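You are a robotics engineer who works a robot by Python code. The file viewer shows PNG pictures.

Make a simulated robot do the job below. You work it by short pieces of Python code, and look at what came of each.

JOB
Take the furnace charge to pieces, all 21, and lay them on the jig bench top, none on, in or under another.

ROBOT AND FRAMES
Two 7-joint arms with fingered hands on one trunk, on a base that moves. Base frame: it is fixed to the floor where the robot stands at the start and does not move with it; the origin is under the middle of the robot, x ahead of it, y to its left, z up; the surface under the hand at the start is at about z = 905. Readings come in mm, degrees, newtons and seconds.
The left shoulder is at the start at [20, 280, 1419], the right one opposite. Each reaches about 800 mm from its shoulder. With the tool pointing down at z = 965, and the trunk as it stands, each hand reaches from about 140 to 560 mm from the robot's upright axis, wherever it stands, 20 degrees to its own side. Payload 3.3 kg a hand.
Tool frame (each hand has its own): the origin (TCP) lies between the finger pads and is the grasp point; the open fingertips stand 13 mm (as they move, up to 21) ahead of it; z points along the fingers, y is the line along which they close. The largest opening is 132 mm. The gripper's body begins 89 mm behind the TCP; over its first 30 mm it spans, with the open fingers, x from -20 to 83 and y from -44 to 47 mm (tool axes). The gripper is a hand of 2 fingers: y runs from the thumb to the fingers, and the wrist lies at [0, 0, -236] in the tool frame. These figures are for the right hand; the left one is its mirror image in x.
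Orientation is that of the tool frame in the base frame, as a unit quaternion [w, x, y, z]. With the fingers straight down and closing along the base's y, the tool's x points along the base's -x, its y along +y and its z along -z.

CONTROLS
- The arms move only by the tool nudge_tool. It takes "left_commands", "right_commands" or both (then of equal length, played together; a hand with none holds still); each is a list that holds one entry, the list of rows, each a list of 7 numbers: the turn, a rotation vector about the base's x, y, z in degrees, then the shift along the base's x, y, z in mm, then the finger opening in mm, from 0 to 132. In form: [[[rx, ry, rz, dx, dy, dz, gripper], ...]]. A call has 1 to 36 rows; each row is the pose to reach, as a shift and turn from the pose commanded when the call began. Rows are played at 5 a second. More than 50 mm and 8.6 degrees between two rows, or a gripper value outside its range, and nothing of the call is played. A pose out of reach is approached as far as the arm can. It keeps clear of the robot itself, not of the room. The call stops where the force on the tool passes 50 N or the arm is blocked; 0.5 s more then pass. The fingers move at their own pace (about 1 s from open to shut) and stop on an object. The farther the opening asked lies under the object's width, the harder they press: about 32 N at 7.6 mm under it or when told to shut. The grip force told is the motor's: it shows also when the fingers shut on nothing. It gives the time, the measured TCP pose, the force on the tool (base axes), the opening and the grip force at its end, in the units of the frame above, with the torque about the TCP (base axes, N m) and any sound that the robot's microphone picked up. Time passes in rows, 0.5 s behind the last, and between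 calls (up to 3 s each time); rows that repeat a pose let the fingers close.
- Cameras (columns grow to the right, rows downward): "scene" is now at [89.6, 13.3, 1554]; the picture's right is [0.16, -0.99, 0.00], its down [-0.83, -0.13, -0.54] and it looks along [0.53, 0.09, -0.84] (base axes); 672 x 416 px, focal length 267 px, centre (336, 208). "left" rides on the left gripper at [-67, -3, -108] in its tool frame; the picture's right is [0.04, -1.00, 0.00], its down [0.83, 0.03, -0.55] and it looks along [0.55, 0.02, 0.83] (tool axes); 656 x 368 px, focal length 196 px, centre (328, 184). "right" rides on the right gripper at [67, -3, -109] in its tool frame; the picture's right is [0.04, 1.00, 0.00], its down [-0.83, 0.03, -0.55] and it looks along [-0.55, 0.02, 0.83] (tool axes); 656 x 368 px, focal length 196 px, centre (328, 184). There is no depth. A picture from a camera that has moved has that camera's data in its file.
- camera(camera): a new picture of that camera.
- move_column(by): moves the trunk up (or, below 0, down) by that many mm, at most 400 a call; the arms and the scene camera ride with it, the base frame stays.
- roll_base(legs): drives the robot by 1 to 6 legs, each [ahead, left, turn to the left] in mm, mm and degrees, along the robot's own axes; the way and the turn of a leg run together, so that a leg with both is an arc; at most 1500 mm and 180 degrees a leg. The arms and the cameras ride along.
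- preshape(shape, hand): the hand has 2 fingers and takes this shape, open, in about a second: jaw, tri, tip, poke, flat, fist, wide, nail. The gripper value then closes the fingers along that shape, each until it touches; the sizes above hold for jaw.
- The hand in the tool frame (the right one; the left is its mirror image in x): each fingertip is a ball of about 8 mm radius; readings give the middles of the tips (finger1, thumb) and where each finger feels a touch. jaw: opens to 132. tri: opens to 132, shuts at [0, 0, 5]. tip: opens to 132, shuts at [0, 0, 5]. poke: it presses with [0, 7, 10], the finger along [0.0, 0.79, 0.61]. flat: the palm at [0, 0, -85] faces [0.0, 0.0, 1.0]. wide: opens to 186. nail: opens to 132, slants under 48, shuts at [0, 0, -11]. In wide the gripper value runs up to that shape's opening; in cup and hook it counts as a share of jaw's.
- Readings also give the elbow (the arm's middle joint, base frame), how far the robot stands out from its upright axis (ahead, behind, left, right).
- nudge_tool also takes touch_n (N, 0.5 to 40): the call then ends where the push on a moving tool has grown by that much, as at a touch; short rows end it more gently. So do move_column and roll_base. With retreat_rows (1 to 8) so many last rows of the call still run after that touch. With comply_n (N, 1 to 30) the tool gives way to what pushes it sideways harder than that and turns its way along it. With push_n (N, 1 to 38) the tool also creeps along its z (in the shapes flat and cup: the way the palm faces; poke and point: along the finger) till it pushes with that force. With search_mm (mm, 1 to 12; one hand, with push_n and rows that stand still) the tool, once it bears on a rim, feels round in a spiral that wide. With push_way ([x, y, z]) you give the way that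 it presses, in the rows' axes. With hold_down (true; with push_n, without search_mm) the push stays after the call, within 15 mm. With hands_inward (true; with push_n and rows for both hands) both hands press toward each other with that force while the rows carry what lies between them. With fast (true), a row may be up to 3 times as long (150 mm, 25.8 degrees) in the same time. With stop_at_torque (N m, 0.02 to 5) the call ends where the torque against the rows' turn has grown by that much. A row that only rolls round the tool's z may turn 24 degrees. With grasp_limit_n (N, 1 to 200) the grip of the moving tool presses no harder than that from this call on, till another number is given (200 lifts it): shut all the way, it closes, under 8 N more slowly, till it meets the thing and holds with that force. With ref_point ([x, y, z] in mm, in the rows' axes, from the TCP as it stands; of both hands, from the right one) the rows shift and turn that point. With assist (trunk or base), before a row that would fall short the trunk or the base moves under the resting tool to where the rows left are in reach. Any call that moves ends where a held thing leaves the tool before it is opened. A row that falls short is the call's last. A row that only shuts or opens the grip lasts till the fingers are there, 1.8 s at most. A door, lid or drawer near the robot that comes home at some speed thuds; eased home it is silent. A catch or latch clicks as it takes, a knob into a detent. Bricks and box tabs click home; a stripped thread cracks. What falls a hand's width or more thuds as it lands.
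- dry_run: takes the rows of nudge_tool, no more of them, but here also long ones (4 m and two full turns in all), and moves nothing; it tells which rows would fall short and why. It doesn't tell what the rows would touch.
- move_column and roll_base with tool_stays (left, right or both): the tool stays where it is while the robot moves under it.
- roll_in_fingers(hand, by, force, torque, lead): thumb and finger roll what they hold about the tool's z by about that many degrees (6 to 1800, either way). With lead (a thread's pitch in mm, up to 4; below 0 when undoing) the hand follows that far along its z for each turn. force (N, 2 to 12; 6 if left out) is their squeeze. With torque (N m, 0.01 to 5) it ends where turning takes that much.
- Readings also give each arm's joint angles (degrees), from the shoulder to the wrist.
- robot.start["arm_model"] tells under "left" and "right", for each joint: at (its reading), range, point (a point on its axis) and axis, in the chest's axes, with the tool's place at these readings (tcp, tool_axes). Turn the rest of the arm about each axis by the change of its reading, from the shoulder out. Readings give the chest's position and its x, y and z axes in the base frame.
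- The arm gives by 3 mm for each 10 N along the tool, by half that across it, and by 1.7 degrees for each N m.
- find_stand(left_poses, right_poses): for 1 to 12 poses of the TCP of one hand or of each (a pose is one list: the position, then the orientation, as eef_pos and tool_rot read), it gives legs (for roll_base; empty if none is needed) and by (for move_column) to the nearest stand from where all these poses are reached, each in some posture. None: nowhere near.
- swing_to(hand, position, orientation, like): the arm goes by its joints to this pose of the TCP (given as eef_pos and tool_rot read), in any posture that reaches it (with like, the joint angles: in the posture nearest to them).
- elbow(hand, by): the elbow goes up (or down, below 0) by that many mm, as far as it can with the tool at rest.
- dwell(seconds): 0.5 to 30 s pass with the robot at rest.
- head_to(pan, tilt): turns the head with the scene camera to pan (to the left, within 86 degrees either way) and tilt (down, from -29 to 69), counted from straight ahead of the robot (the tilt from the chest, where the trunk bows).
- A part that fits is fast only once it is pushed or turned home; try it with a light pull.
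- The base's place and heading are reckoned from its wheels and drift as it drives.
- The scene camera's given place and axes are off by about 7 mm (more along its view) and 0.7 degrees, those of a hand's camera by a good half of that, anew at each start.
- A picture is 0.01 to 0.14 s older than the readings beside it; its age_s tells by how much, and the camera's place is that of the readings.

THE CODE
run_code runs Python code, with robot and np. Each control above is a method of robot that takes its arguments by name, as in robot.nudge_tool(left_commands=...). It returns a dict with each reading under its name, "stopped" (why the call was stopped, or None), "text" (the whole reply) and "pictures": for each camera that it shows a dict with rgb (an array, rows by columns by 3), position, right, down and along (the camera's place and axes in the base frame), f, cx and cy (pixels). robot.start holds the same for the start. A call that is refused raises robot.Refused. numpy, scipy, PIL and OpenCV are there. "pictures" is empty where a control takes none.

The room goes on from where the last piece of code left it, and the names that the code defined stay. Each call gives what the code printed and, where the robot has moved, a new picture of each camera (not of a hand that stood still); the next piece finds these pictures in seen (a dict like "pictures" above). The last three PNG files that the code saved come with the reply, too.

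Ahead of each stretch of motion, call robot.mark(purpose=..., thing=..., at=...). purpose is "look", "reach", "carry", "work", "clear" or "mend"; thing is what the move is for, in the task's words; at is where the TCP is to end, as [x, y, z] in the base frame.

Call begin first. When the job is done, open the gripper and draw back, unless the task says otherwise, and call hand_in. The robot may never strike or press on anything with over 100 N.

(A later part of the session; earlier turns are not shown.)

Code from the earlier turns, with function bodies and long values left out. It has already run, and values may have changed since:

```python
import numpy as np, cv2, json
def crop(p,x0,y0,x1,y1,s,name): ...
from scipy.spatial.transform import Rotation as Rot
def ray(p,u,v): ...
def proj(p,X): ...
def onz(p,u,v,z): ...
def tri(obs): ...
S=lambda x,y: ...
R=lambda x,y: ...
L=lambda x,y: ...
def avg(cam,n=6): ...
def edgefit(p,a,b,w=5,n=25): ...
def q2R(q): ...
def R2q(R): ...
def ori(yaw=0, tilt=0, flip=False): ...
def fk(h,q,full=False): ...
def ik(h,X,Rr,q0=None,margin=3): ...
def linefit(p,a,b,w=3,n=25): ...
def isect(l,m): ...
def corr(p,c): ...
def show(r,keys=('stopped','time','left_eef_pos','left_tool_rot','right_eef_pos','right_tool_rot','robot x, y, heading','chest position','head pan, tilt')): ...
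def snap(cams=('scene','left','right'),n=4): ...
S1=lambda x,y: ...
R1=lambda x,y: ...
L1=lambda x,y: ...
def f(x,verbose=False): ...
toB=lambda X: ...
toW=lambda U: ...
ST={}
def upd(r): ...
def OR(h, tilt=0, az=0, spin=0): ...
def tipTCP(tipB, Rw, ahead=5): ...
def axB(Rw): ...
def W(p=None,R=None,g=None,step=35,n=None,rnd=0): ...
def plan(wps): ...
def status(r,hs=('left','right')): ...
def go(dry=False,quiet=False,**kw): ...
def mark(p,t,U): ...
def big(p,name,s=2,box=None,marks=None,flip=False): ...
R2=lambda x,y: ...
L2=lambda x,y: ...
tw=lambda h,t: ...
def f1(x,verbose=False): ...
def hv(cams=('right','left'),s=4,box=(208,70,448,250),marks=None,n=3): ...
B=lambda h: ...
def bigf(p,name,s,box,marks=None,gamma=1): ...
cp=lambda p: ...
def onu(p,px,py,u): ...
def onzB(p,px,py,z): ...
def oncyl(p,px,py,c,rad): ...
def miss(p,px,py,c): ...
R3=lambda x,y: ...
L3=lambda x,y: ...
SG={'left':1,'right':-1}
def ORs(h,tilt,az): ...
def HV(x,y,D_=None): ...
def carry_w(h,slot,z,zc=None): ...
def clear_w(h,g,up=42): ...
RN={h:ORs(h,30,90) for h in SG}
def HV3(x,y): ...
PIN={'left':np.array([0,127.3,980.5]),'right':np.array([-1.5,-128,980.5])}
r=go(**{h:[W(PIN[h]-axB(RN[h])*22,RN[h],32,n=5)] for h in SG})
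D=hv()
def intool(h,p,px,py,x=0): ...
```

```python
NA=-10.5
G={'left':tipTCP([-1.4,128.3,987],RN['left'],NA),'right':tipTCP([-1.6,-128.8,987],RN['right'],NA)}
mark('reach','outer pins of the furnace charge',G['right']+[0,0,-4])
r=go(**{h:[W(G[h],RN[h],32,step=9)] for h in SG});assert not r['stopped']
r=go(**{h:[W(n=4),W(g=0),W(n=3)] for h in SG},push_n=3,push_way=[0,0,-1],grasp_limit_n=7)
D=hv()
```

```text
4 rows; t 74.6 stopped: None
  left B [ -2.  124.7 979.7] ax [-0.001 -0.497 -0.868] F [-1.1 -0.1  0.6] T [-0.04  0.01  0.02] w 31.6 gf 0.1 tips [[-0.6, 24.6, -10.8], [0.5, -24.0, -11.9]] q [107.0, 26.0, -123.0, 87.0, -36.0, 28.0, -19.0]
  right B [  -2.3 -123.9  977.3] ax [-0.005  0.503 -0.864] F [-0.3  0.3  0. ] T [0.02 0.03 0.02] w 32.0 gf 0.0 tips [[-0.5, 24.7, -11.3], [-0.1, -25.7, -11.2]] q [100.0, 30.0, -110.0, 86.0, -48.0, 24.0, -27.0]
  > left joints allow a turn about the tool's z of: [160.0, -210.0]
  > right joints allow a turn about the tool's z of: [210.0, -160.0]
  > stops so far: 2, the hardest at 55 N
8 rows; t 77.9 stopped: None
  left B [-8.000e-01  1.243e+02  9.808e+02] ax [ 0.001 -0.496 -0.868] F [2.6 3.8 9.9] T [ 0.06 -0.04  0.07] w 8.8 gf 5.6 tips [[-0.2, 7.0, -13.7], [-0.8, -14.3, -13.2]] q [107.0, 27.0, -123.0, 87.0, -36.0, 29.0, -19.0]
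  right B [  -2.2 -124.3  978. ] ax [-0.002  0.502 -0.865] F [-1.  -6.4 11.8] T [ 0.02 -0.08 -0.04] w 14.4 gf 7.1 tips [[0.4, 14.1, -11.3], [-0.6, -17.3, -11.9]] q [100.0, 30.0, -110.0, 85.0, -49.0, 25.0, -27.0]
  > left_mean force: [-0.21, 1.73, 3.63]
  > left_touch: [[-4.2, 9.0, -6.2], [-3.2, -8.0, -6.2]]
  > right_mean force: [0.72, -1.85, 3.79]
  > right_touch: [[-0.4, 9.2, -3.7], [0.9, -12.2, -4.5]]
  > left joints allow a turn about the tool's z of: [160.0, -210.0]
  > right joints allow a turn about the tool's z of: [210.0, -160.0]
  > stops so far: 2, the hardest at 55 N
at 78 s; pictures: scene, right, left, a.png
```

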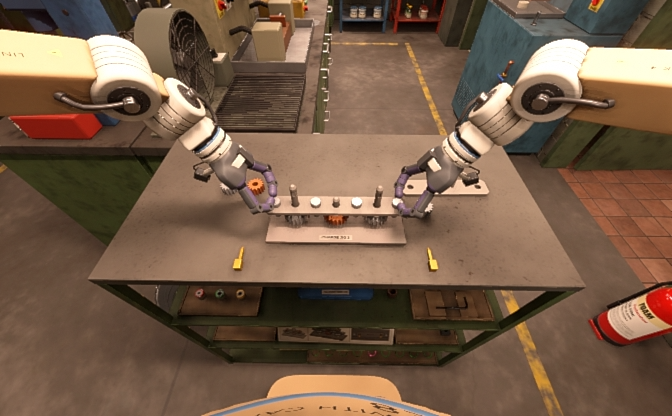

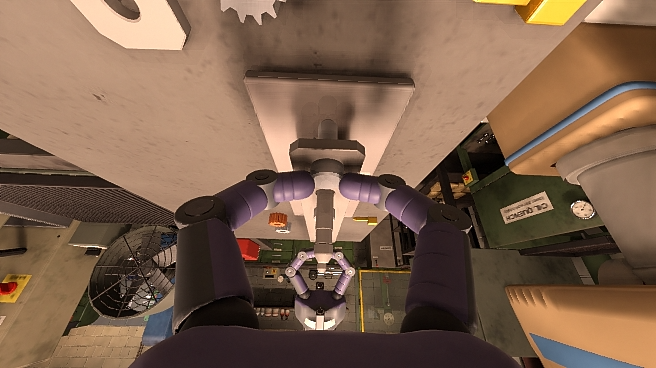

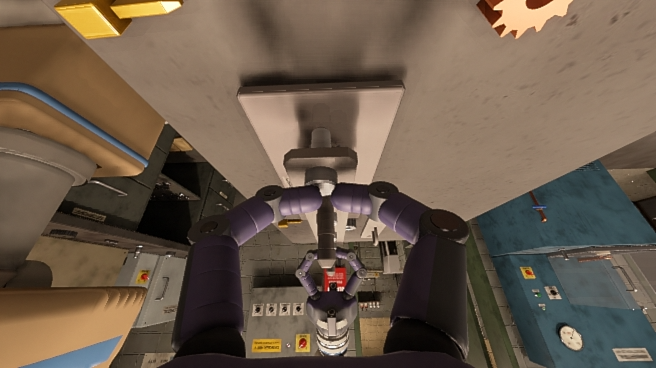

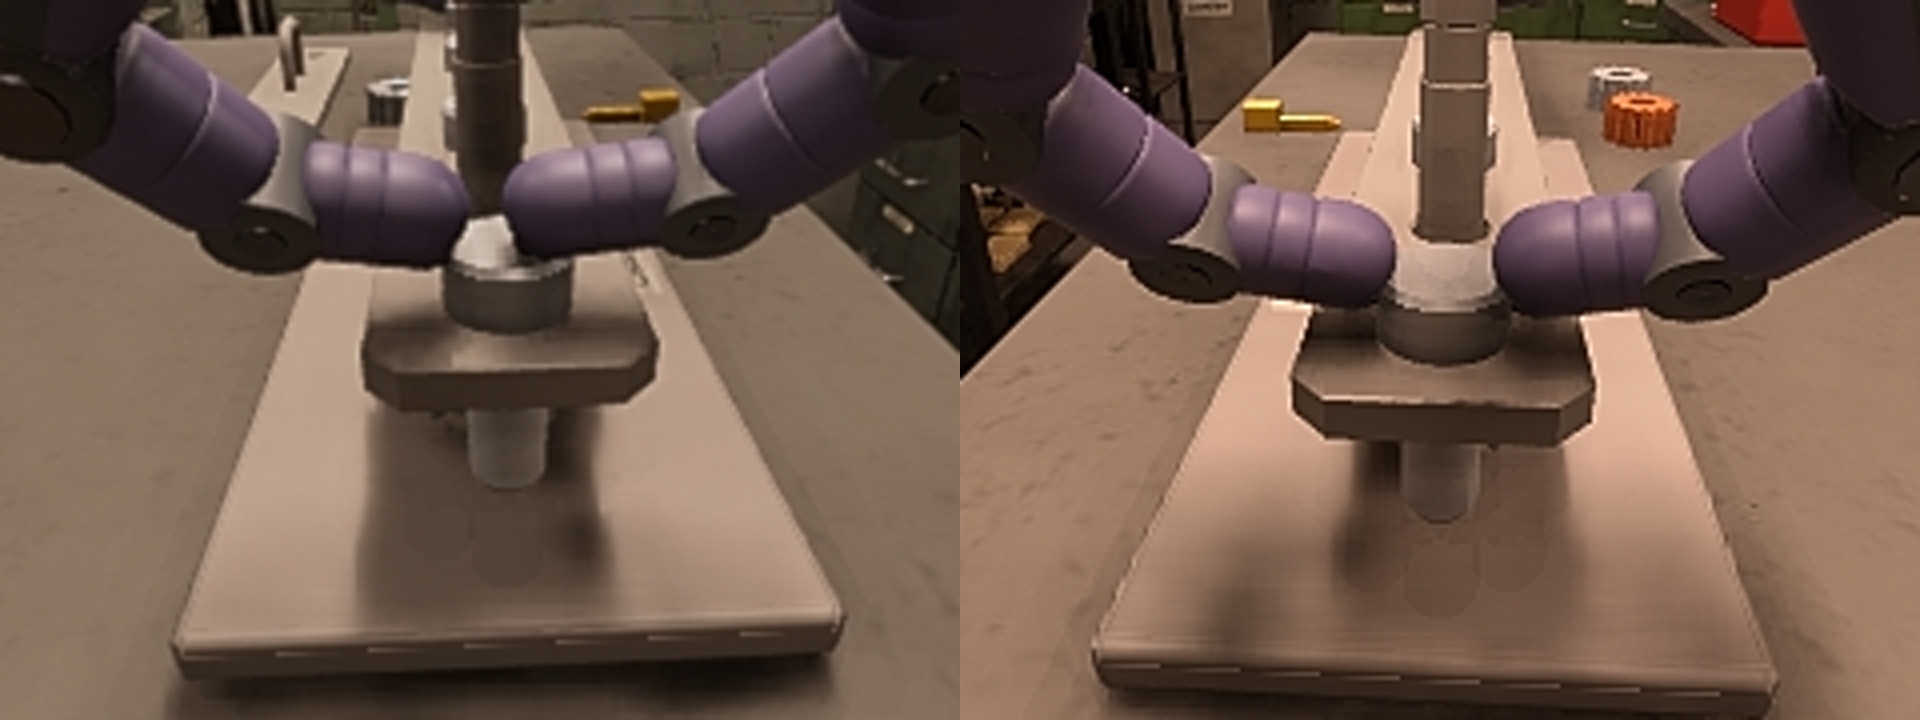

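```python
mark('mend','outer pins of the furnace charge',B('right')+[0,0,-4])
r=go(left=[W(g=32),W([-2.2,123.3,978.5],n=2)],right=[W(g=32),W([-2.0,-123.8,977.5],n=2)]);assert not r['stopped']
r=go(**{h:[W(n=5)] for h in SG},push_n=3,push_way=[0,0,-1])
D=hv()
```

```text
3 rows; t 80.0 stopped: None
  left B [ -4.4 122.5 977.4] ax [-0.001 -0.497 -0.868] F [-0.3 -0.4  0.5] T [-0.02  0.02 -0.03] w 32.8 gf 0.1 tips [[0.1, 23.9, -11.6], [-0.4, -24.4, -11.2]] q [107.0, 27.0, -123.0, 88.0, -36.0, 28.0, -19.0]
  right B [  -2.7 -123.5  976.1] ax [-0.005  0.503 -0.864] F [-0.2 -0.   0.1] T [ 0.01 -0.   -0.01] w 31.6 gf 0.1 tips [[-0.2, 23.2, -10.9], [1.6, -25.1, -11.6]] q [100.0, 30.0, -110.0, 86.0, -48.0, 24.0, -27.0]
  > left joints allow a turn about the tool's z of: [160.0, -210.0]
  > right joints allow a turn about the tool's z of: [210.0, -160.0]
  > stops so far: 2, the hardest at 55 N
5 rows; t 81.5 stopped: None
  left B [ -2.  123.2 972. ] ax [-0.001 -0.497 -0.868] F [-0.7 -0.8  2.3] T [0.02 0.03 0.  ] w 33.6 gf 0.1 tips [[0.1, 23.9, -11.6], [-0.4, -24.6, -10.9]] q [106.0, 26.0, -123.0, 87.0, -35.0, 28.0, -19.0]
  right B [  -2.9 -122.3  972.5] ax [-0.002  0.502 -0.865] F [-0.5  0.5  4. ] T [-0.11  0.02  0.02] w 32.3 gf 0.0 tips [[-0.2, 23.2, -10.9], [1.6, -25.1, -11.6]] q [99.0, 30.0, -110.0, 85.0, -48.0, 24.0, -27.0]
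  > left_mean force: [0.18, -0.14, 1.22]
  > left_touch: [[-4.5, 18.6, -2.6], -]
  > right_mean force: [-0.48, 0.32, 2.24]
  > right_touch: [[4.5, 19.6, -2.7], [5.0, -19.1, -3.9]]
  > left joints allow a turn about the tool's z of: [160.0, -210.0]
  > right joints allow a turn about the tool's z of: [210.0, -160.0]
  > stops so far: 2, the hardest at 55 N
at 81 s; pictures: scene, right, left, a.png
```

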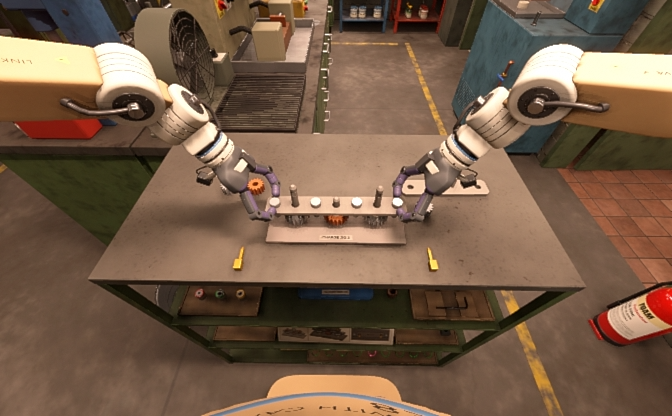

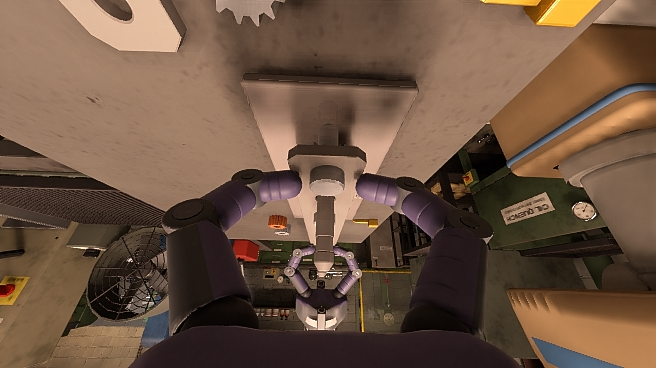

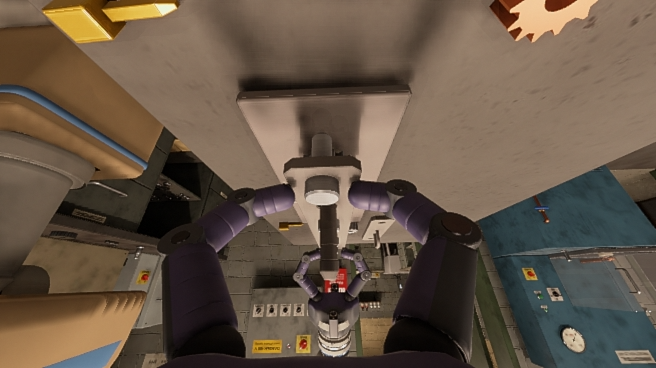

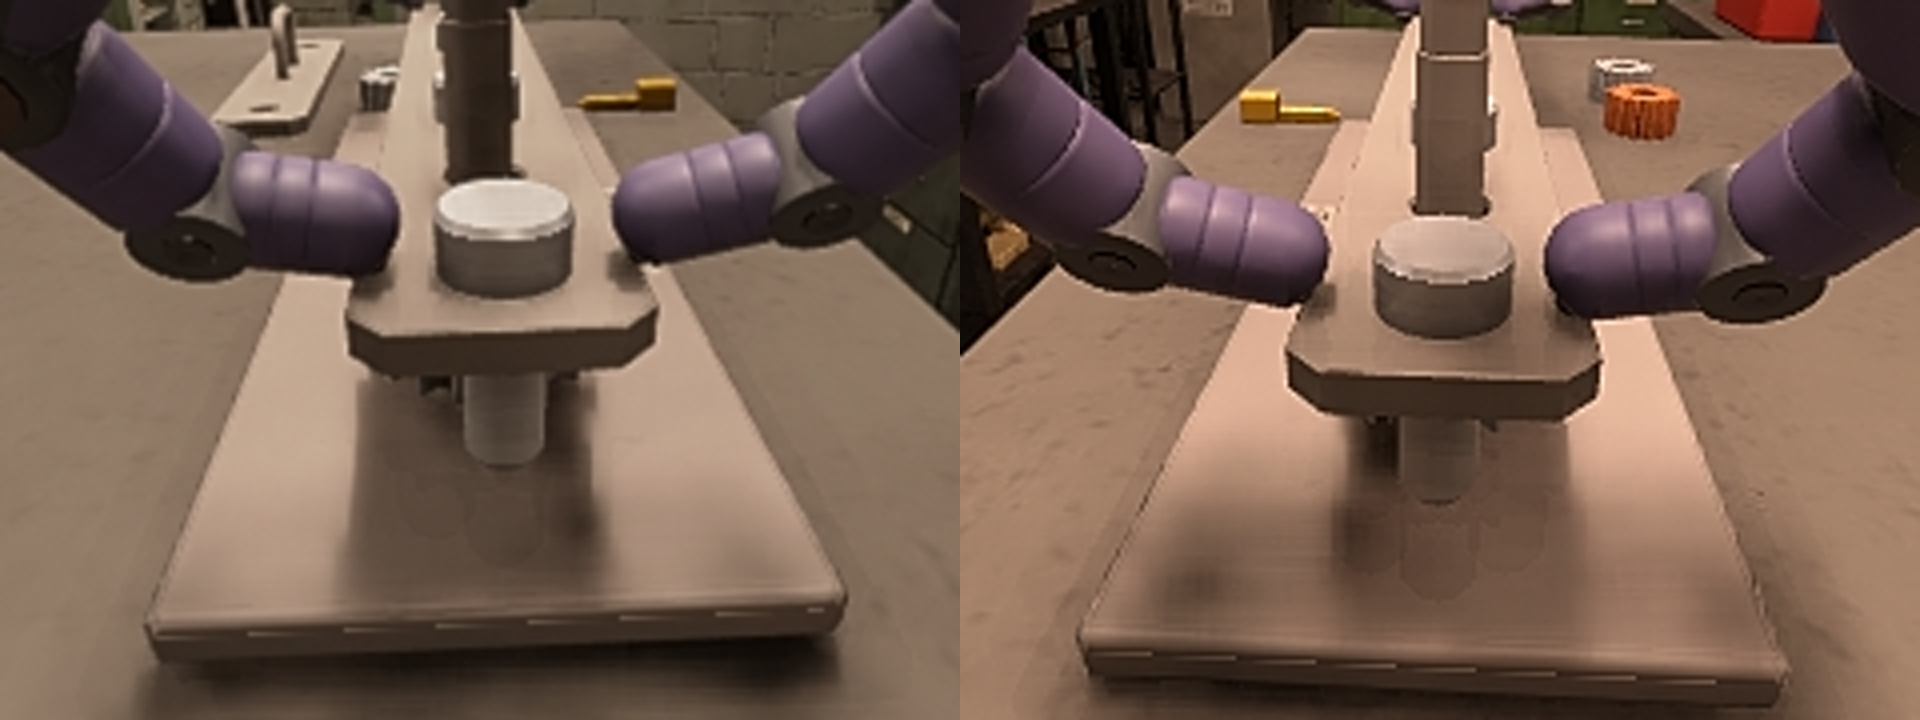

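```python
mark('reach','outer pins of the furnace charge',B('right'))
r=go(**{h:[W(g=0),W(n=2)] for h in SG},push_n=3,push_way=[0,0,-1],grasp_limit_n=7)
D=hv()
```

```text
3 rows; t 82.6 stopped: None
  left B [ -2.9 124.2 974.4] ax [ 0.001 -0.494 -0.87 ] F [ 1.1 -0.1  3.7] T [ 0.05 -0.    0.  ] w 16.4 gf 0.1 tips [[-0.1, 15.7, -10.4], [0.3, -16.9, -10.8]] q [106.0, 26.0, -123.0, 87.0, -35.0, 28.0, -19.0]
  right B [  -1.2 -123.8  973.6] ax [-0.002  0.502 -0.865] F [ 0.3 -1.7  3.6] T [-0.07  0.01  0.06] w 15.2 gf 0.0 tips [[-0.9, 15.2, -10.2], [0.1, -16.5, -11.1]] q [99.0, 30.0, -110.0, 85.0, -48.0, 24.0, -27.0]
  > left_mean force: [-0.26, -0.2, 4.34]
  > right_mean force: [-0.18, -0.22, 4.17]
  > left joints allow a turn about the tool's z of: [160.0, -210.0]
  > right joints allow a turn about the tool's z of: [210.0, -160.0]
  > stops so far: 2, the hardest at 55 N
at 83 s; pictures: scene, right, left, a.png
```

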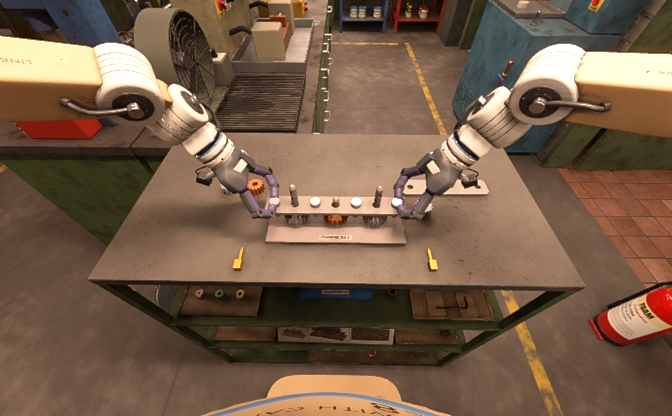

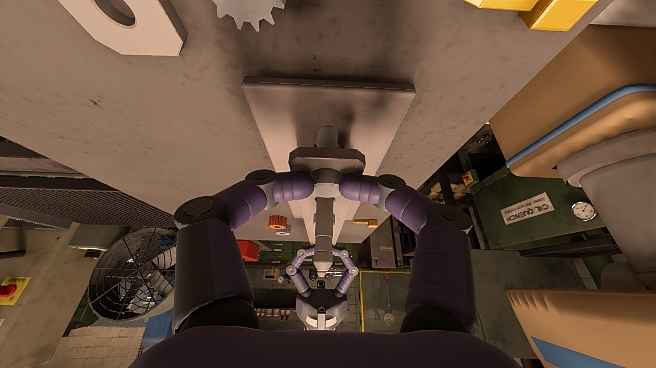

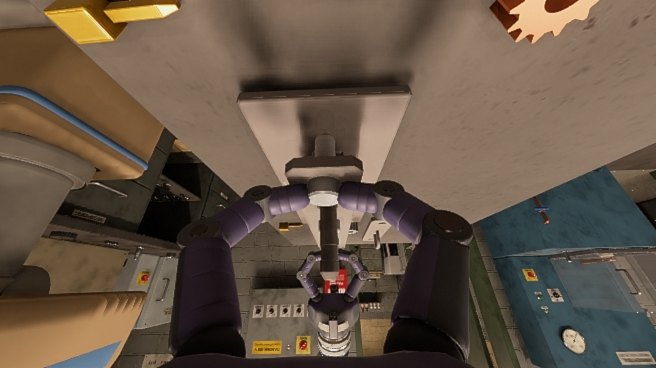

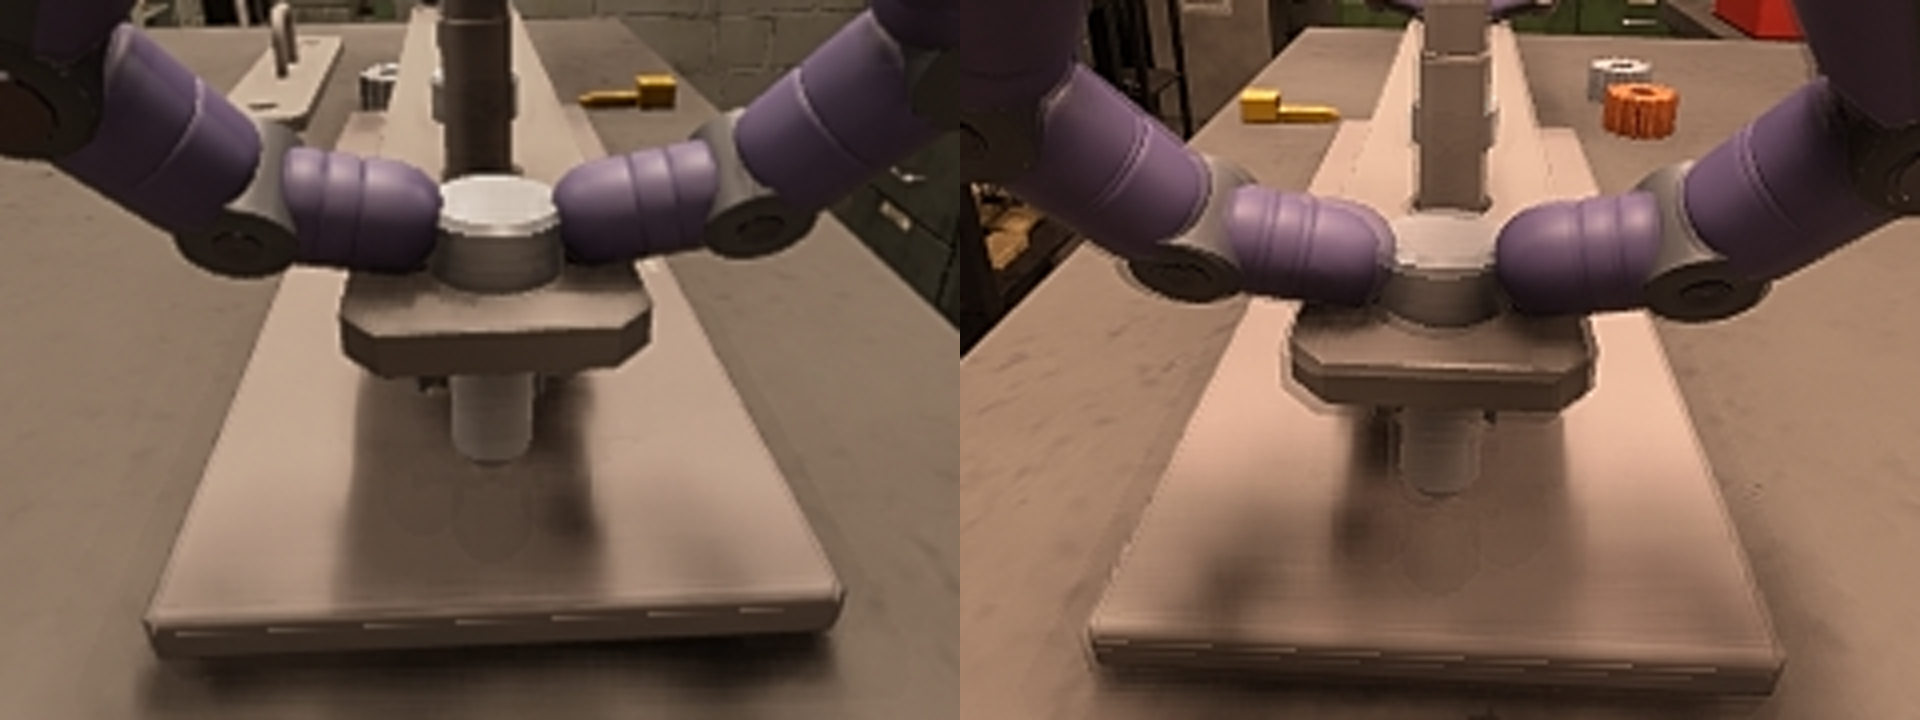

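```python
r=upd(robot.dwell(seconds=0.5));status(r)
D=hv()
```

```text
t 83.8 stopped: None
  left B [ -1.9 123.4 972.4] ax [ 0.001 -0.494 -0.87 ] F [0.  1.  4.1] T [ 0.12  0.03 -0.07] w 15.0 gf 3.5 tips [[0.5, 13.7, -10.3], [0.6, -18.1, -12.1]] q [106.0, 26.0, -123.0, 87.0, -35.0, 28.0, -19.0]
  right B [  -1.7 -125.8  972.3] ax [-0.003  0.504 -0.864] F [-0.2 -5.7  4. ] T [0.12 0.01 0.02] w 15.3 gf 6.7 tips [[0.3, 13.3, -11.4], [-0.8, -17.7, -11.6]] q [99.0, 30.0, -110.0, 85.0, -48.0, 24.0, -27.0]
  > left_mean force: [-0.51, 1.36, 4.07]
  > left_touch: [[-2.9, 8.7, -3.4], [0.0, -13.5, -10.2]]
  > right_mean force: [1.43, -5.27, 4.62]
  > right_touch: [[-1.8, 8.5, -4.6], [-2.3, -12.9, -5.2]]
  > stops so far: 2, the hardest at 55 N
at 85 s; pictures: scene, a.png
```

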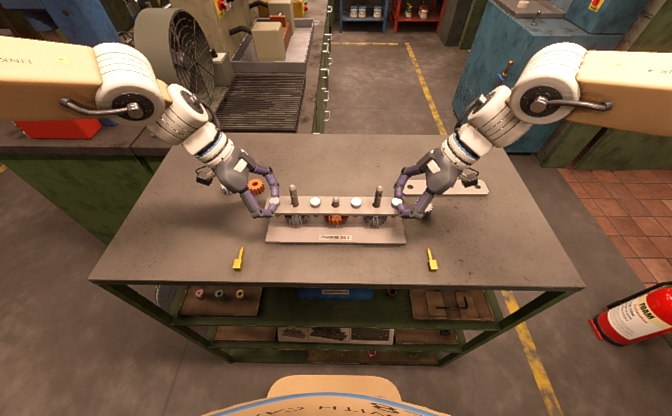

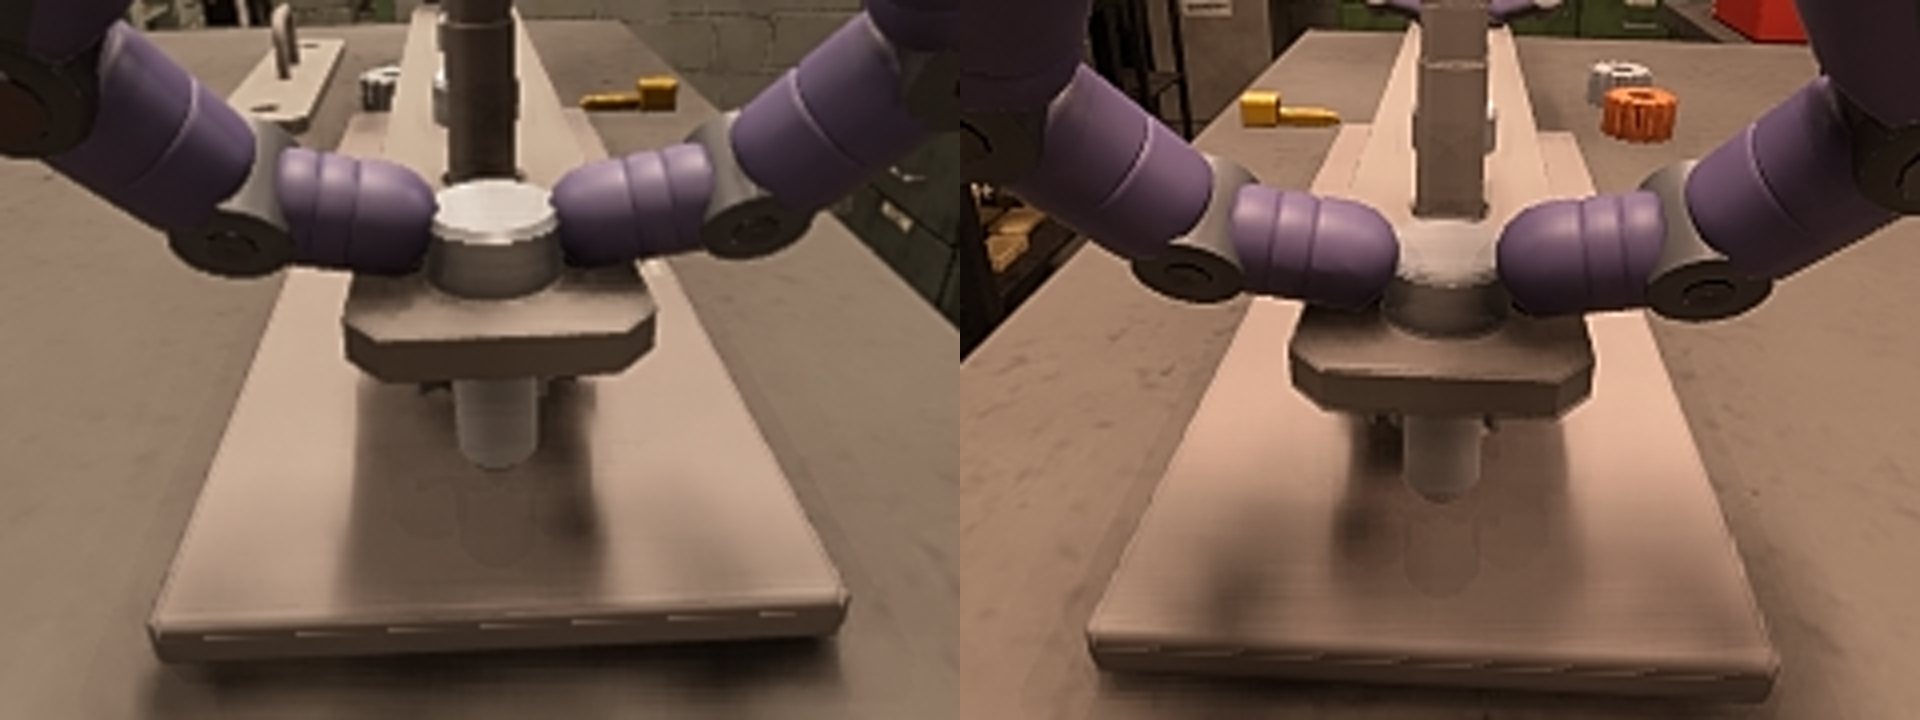

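```python
mark('carry','outer pins of the furnace charge',B('right')+[0,0,50])
r=go(left=[W([-2,123.6,995],step=6)],right=[W([-1.7,-125.3,995],step=6)])
D=hv()
```

```text
4 rows; t 86.0 stopped: None
  left B [ -2.7 124.1 994.1] ax [ 0.004 -0.502 -0.865] F [-0.9 -0.  -0.7] T [ 0.01 -0.01  0.03] w 13.1 gf 7.0 tips [[0.1, 14.2, -10.1], [-0.5, -17.7, -10.8]] q [109.0, 27.0, -122.0, 88.0, -37.0, 29.0, -18.0]
  right B [  -1.4 -122.7  995. ] ax [-0.005  0.503 -0.864] F [ 0.5 -0.3 -1.1] T [ 0.02 -0.02  0.  ] w 13.0 gf 7.2 tips [[0.3, 13.3, -11.4], [0.3, -16.5, -10.7]] q [102.0, 30.0, -108.0, 86.0, -50.0, 26.0, -26.0]
  > left_touch: [[-3.5, 8.8, -3.0], [-2.8, -13.8, -2.8]]
  > right_touch: [[-0.3, 9.5, -3.9], [-0.5, -12.8, -3.8]]
  > left joints allow a turn about the tool's z of: [160.0, -210.0]
  > right joints allow a turn about the tool's z of: [210.0, -160.0]
  > stops so far: 2, the hardest at 55 N
at 86 s; pictures: scene, right, left, a.png
```

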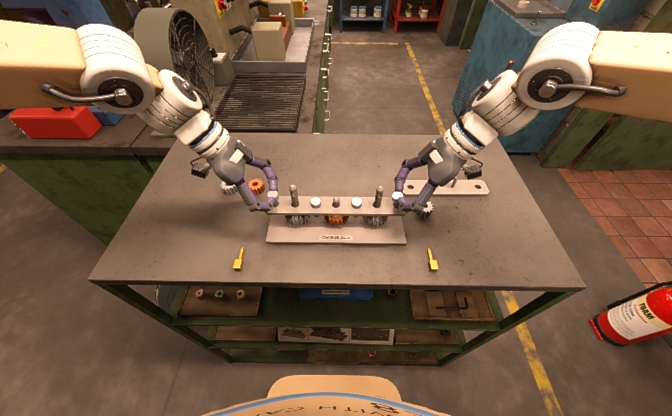

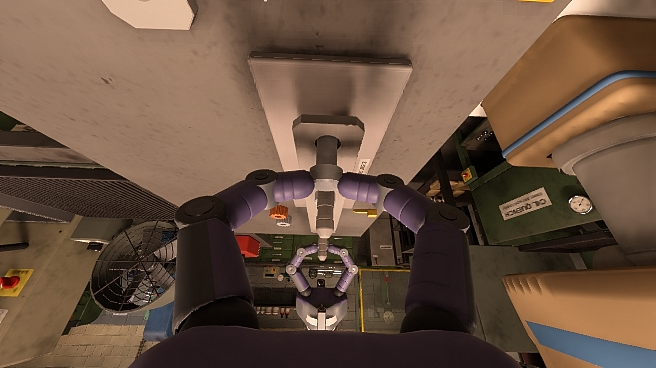

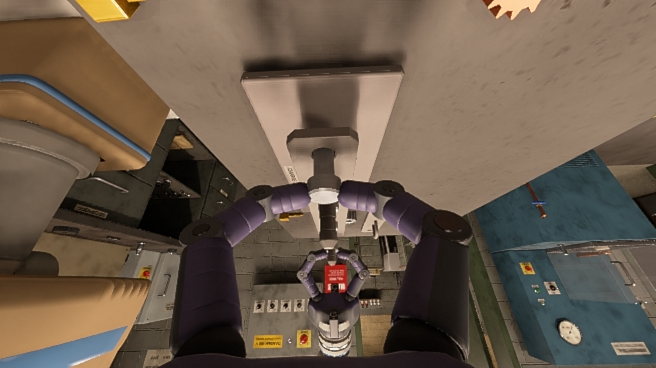

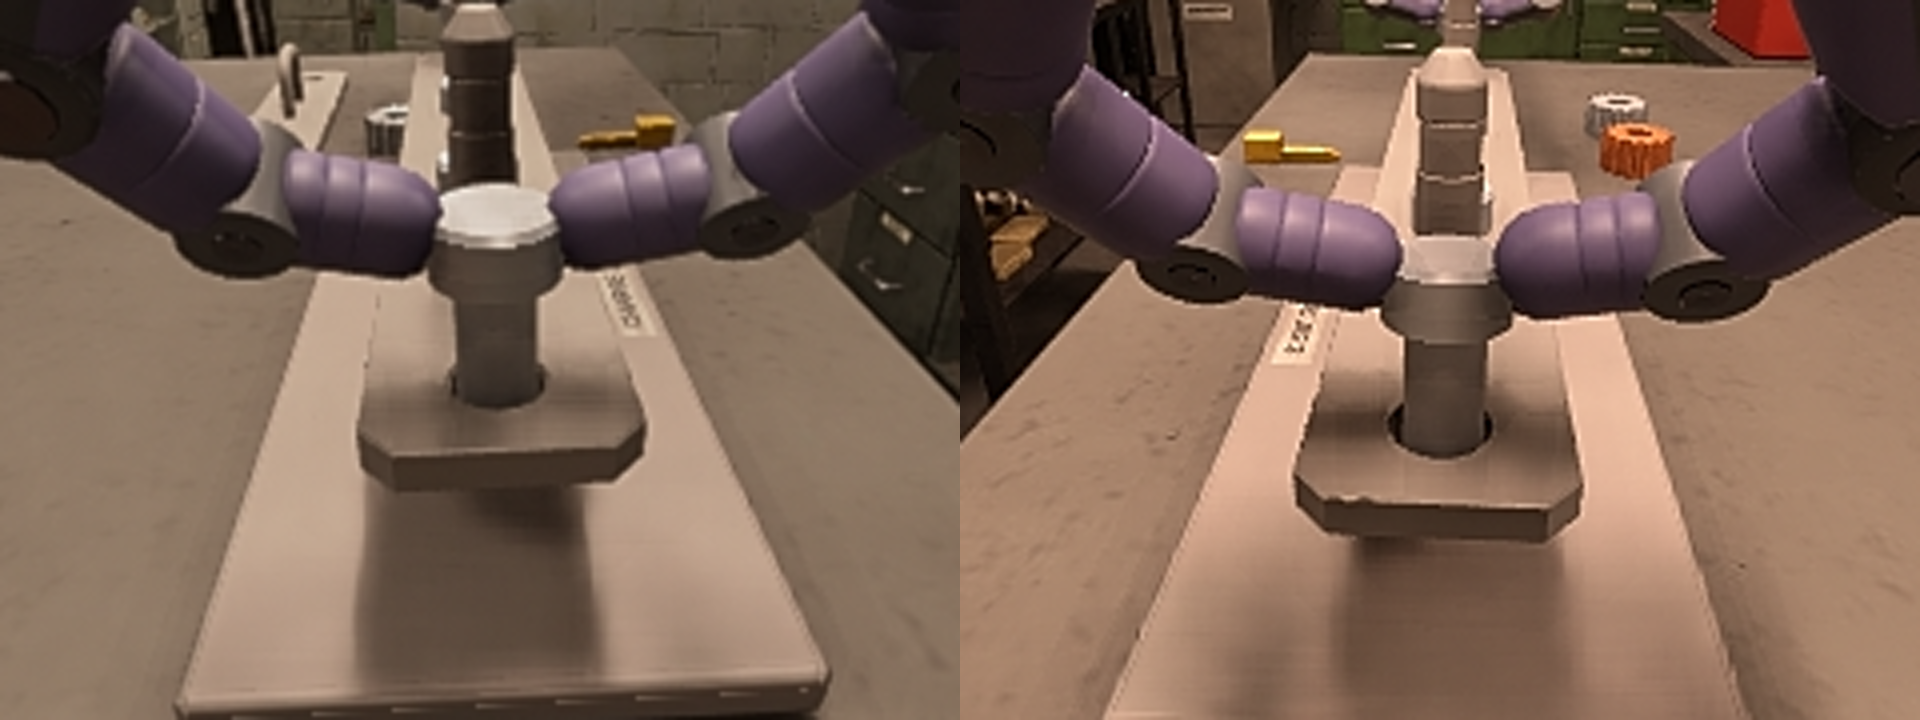

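```python
TZ=903.8
def sl(Ra,Rb,s): return Rot.from_rotvec((Rb*Ra.inv()).as_rotvec()*s)*Ra
RLAY={h:ORs(h,-55,150) for h in SG}
def lay_w(h,slot):
    s=SG[h];a=np.array([-8,215*s]);b=np.array([slot[0],slot[1]*s])
    return [W([-8,165*s,1022],step=25,rnd=1),W(np.r_[a,990],sl(RN[h],RLAY[h],.1),step=30,rnd=1),W(np.r_[a+(b-a)*.55,958],sl(RN[h],RLAY[h],.5),rnd=1),W(np.r_[a+(b-a)*.9,934],sl(RN[h],RLAY[h],.85),rnd=1),W(np.r_[b,917],RLAY[h],step=10)]
w={h:[W(B(h)*[1,1,0]+[0,0,1022],step=8)]+lay_w(h,(-3,375)) for h in SG}
r=go(dry=True,**w)
if 'every row' in r['text']:
    mark('carry','outer pins of the furnace charge',[-3,-375,909])
    r=go(**w)
D=hv()
```

```text
21 rows; every row is in reach
left fingertips at the last pose, as now bent (base frame): [[382.0, 432.0, 922.0], [405.0, 410.0, 923.0]]
right fingertips at the last pose, as now bent (base frame): [[602.0, -299.0, 923.0], [609.0, -269.0, 923.0]]
21 rows; t 91.0 stopped: None
  left B [ -2.5 374.6 915.4] ax [ 0.709  0.408 -0.575] F [ 0.6 -0.3  0. ] T [-0.    0.02  0.01] w 12.7 gf 7.5 tips [[0.8, 13.6, -9.6], [0.1, -16.8, -11.5]] q [97.0, 14.0, -147.0, 115.0, -82.0, -57.0, -30.0]
  right B [  -3.7 -374.5  916.4] ax [ 0.709 -0.409 -0.575] F [ 0.  -0.5 -0.9] T [ 0.02 -0.02  0.03] w 12.3 gf 7.2 tips [[0.0, 12.0, -11.9], [0.4, -17.5, -12.4]] q [96.0, 16.0, -147.0, 115.0, -83.0, -58.0, -31.0]
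  > left_touch: [[-2.3, 9.1, -3.7], [-1.7, -12.0, -5.4]]
  > right_touch: [[-1.4, 7.6, -4.0], [-1.2, -13.3, -3.7]]
  > left joints allow a turn about the tool's z of: [140.0, -200.0]
  > right joints allow a turn about the tool's z of: [200.0, -140.0]
  > stops so far: 2, the hardest at 55 N
at 91 s; pictures: scene, right, left, a.png
```

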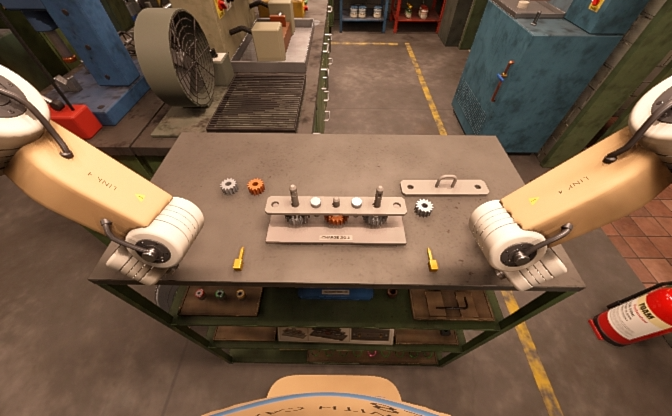

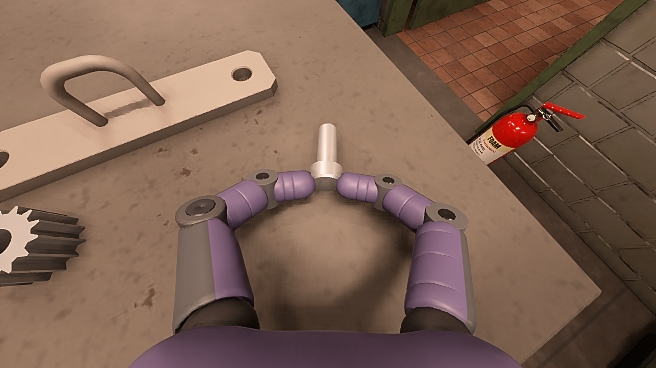

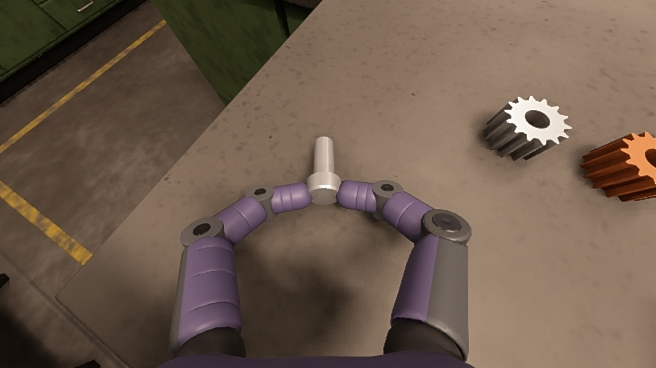

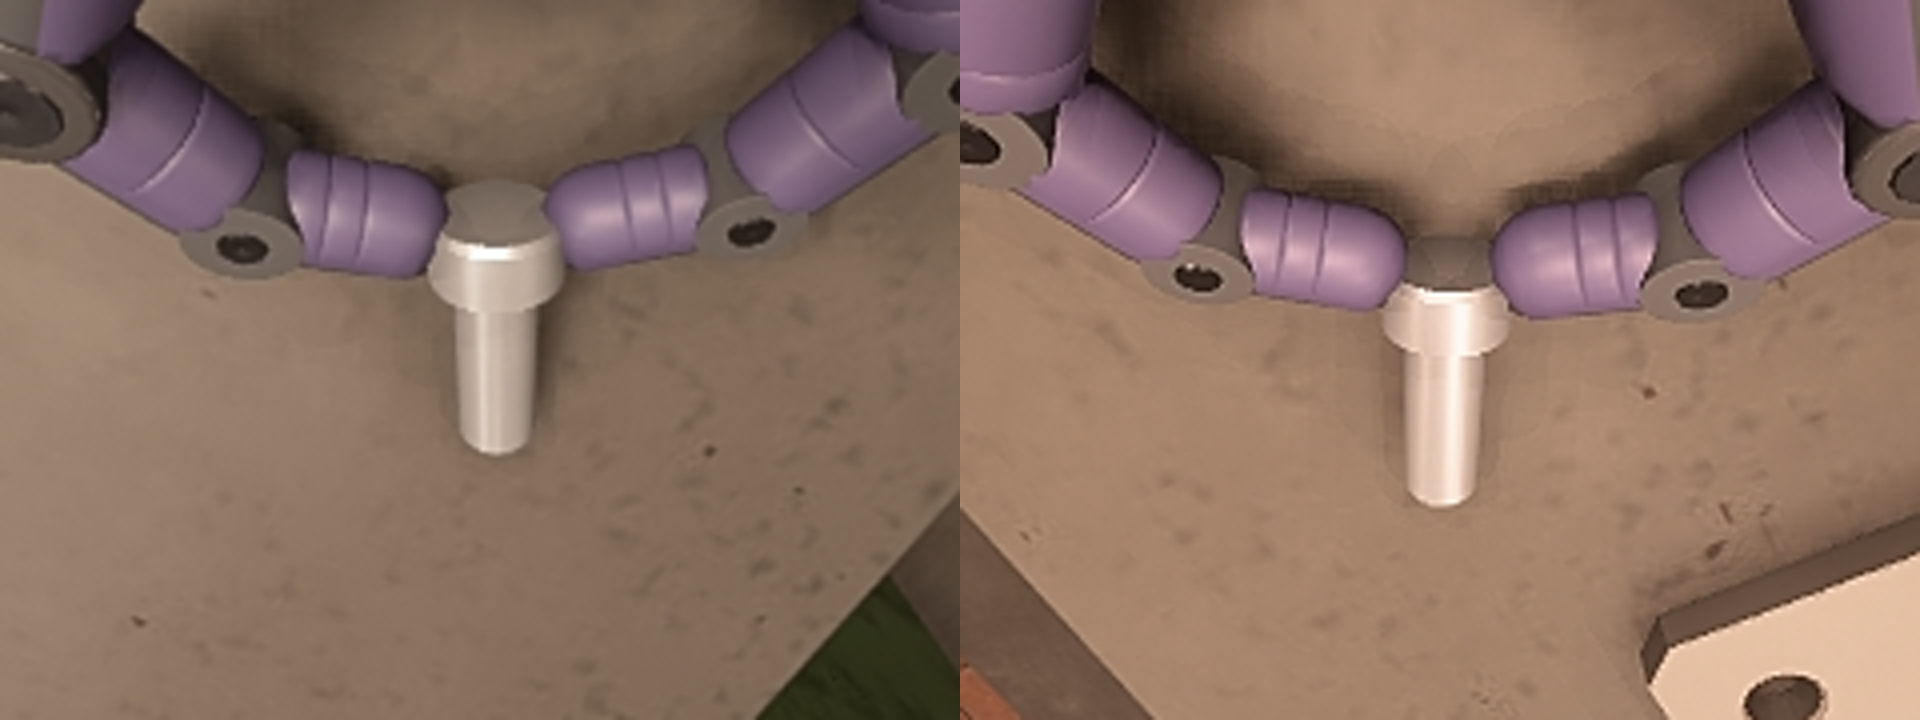

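```python
r=go(**{h:[W(n=4)] for h in SG},push_n=2,push_way=[0,0,-1])
print([B(h) for h in SG])
if all(B(h)[2]<913 for h in SG) and not r['stopped']:
    mark('clear','outer pins of the furnace charge',B('right')+[-20,10,45])
    r=go(**{h:[W(B(h)+[0,0,0.7],g=20,n=1),W(g=31,n=2)] for h in SG})
D=hv()
```

```text
4 rows; t 92.1 stopped: None
  left B [ -2.8 374.1 914.4] ax [ 0.709  0.407 -0.576] F [ 0.3 -0.2  0.3] T [ 0.03 -0.03  0.01] w 11.3 gf 6.4 tips [[0.8, 13.6, -9.6], [0.1, -16.8, -11.5]] q [96.0, 14.0, -147.0, 114.0, -82.0, -57.0, -30.0]
  right B [  -3.8 -374.9  916. ] ax [ 0.709 -0.409 -0.575] F [ 0.2 -1.   1.7] T [-0.04  0.   -0.02] w 12.3 gf 6.8 tips [[0.0, 12.0, -11.9], [0.4, -17.5, -12.4]] q [96.0, 16.0, -147.0, 115.0, -83.0, -58.0, -31.0]
  > left_mean force: [-0.36, -0.12, -0.41]
  > left_touch: [[-1.6, 8.8, -4.6], [-1.5, -11.8, -3.6]]
  > right_mean force: [0.14, -0.45, 0.85]
  > right_touch: [[-1.8, 7.9, -4.5], [-1.1, -13.3, -4.7]]
  > left joints allow a turn about the tool's z of: [140.0, -200.0]
  > right joints allow a turn about the tool's z of: [200.0, -140.0]
  > stops so far: 2, the hardest at 55 N
[array([ -2.79426655, 374.08641621, 914.4       ]), array([  -3.84446459, -374.88517009,  916.        ])]
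at 92 s; pictures: scene, a.png
```

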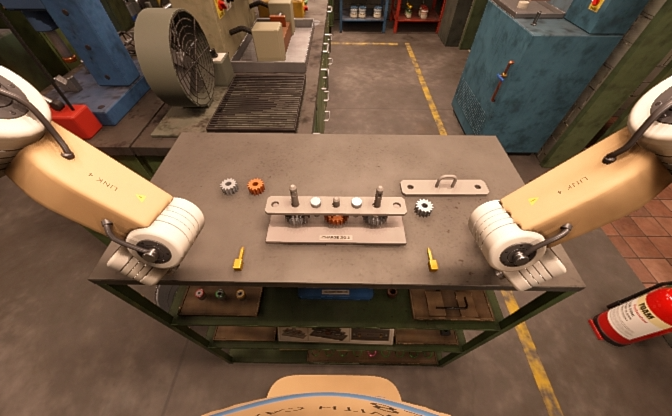

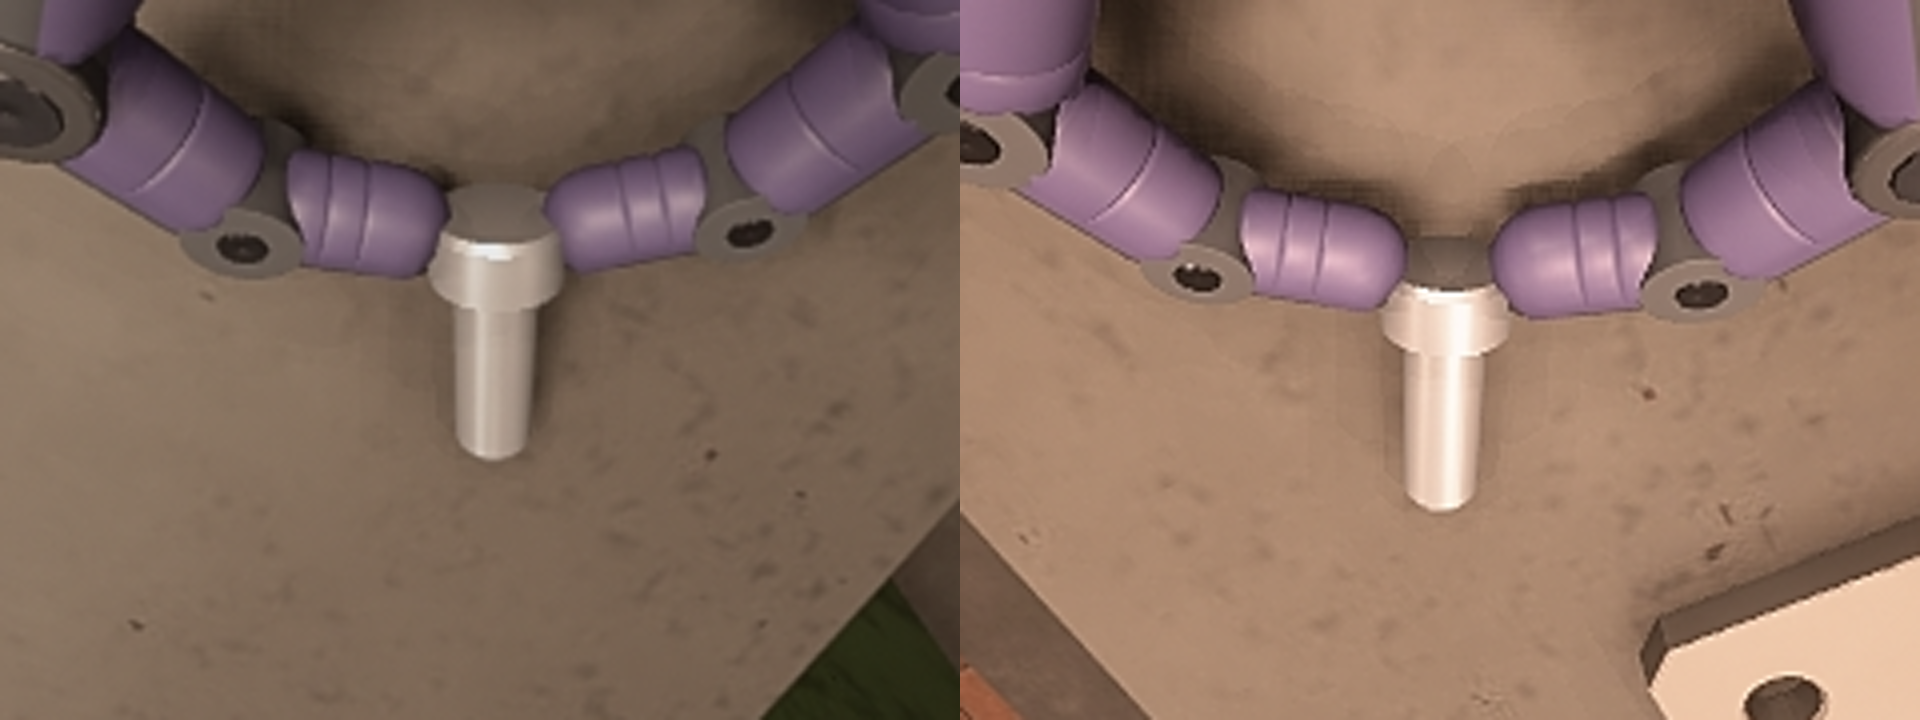

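```python
mark('carry','outer pins of the furnace charge',[-3,-375,911])
r=go(**{h:[W(B(h)*[1,1,0]+[0,0,909],n=3)] for h in SG},touch_n=3)
D=hv()
```

```text
3 rows; t 93.1 stopped: stopped in row 3 (right hand): the force on the tool changed by as much as was asked; the commanded pose now lies on the row's line, as far along as the tool got
  left B [ -3.2 373.3 912.7] ax [ 0.709  0.407 -0.576] F [ 1.   0.5 -1. ] T [-0.01 -0.01  0.03] w 11.0 gf 7.5 tips [[-0.1, 13.0, -9.0], [0.1, -16.8, -11.5]] q [96.0, 14.0, -147.0, 114.0, -82.0, -57.0, -31.0]
  right B [  -4.2 -374.9  915.6] ax [ 0.707 -0.409 -0.577] F [-0.3 -0.3  1.2] T [-0.02 -0.02 -0.03] w 12.2 gf 6.9 tips [[0.0, 12.0, -11.9], [0.4, -17.5, -12.4]] q [96.0, 17.0, -147.0, 115.0, -83.0, -58.0, -31.0]
  > left_touch: [[-1.9, 10.1, -3.7], [-3.4, -12.0, -5.5]]
  > right_touch: [[-1.5, 8.0, -4.9], [0.1, -13.5, -4.1]]
  > left joints allow a turn about the tool's z of: [140.0, -200.0]
  > right joints allow a turn about the tool's z of: [200.0, -140.0]
  > stops so far: 2, the hardest at 55 N
  > stopped in row 3 (right hand): the force on the tool changed by as much as was asked; the commanded pose now lies on the row's line, as far along as the tool got
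at 93 s; pictures: scene, a.png
```

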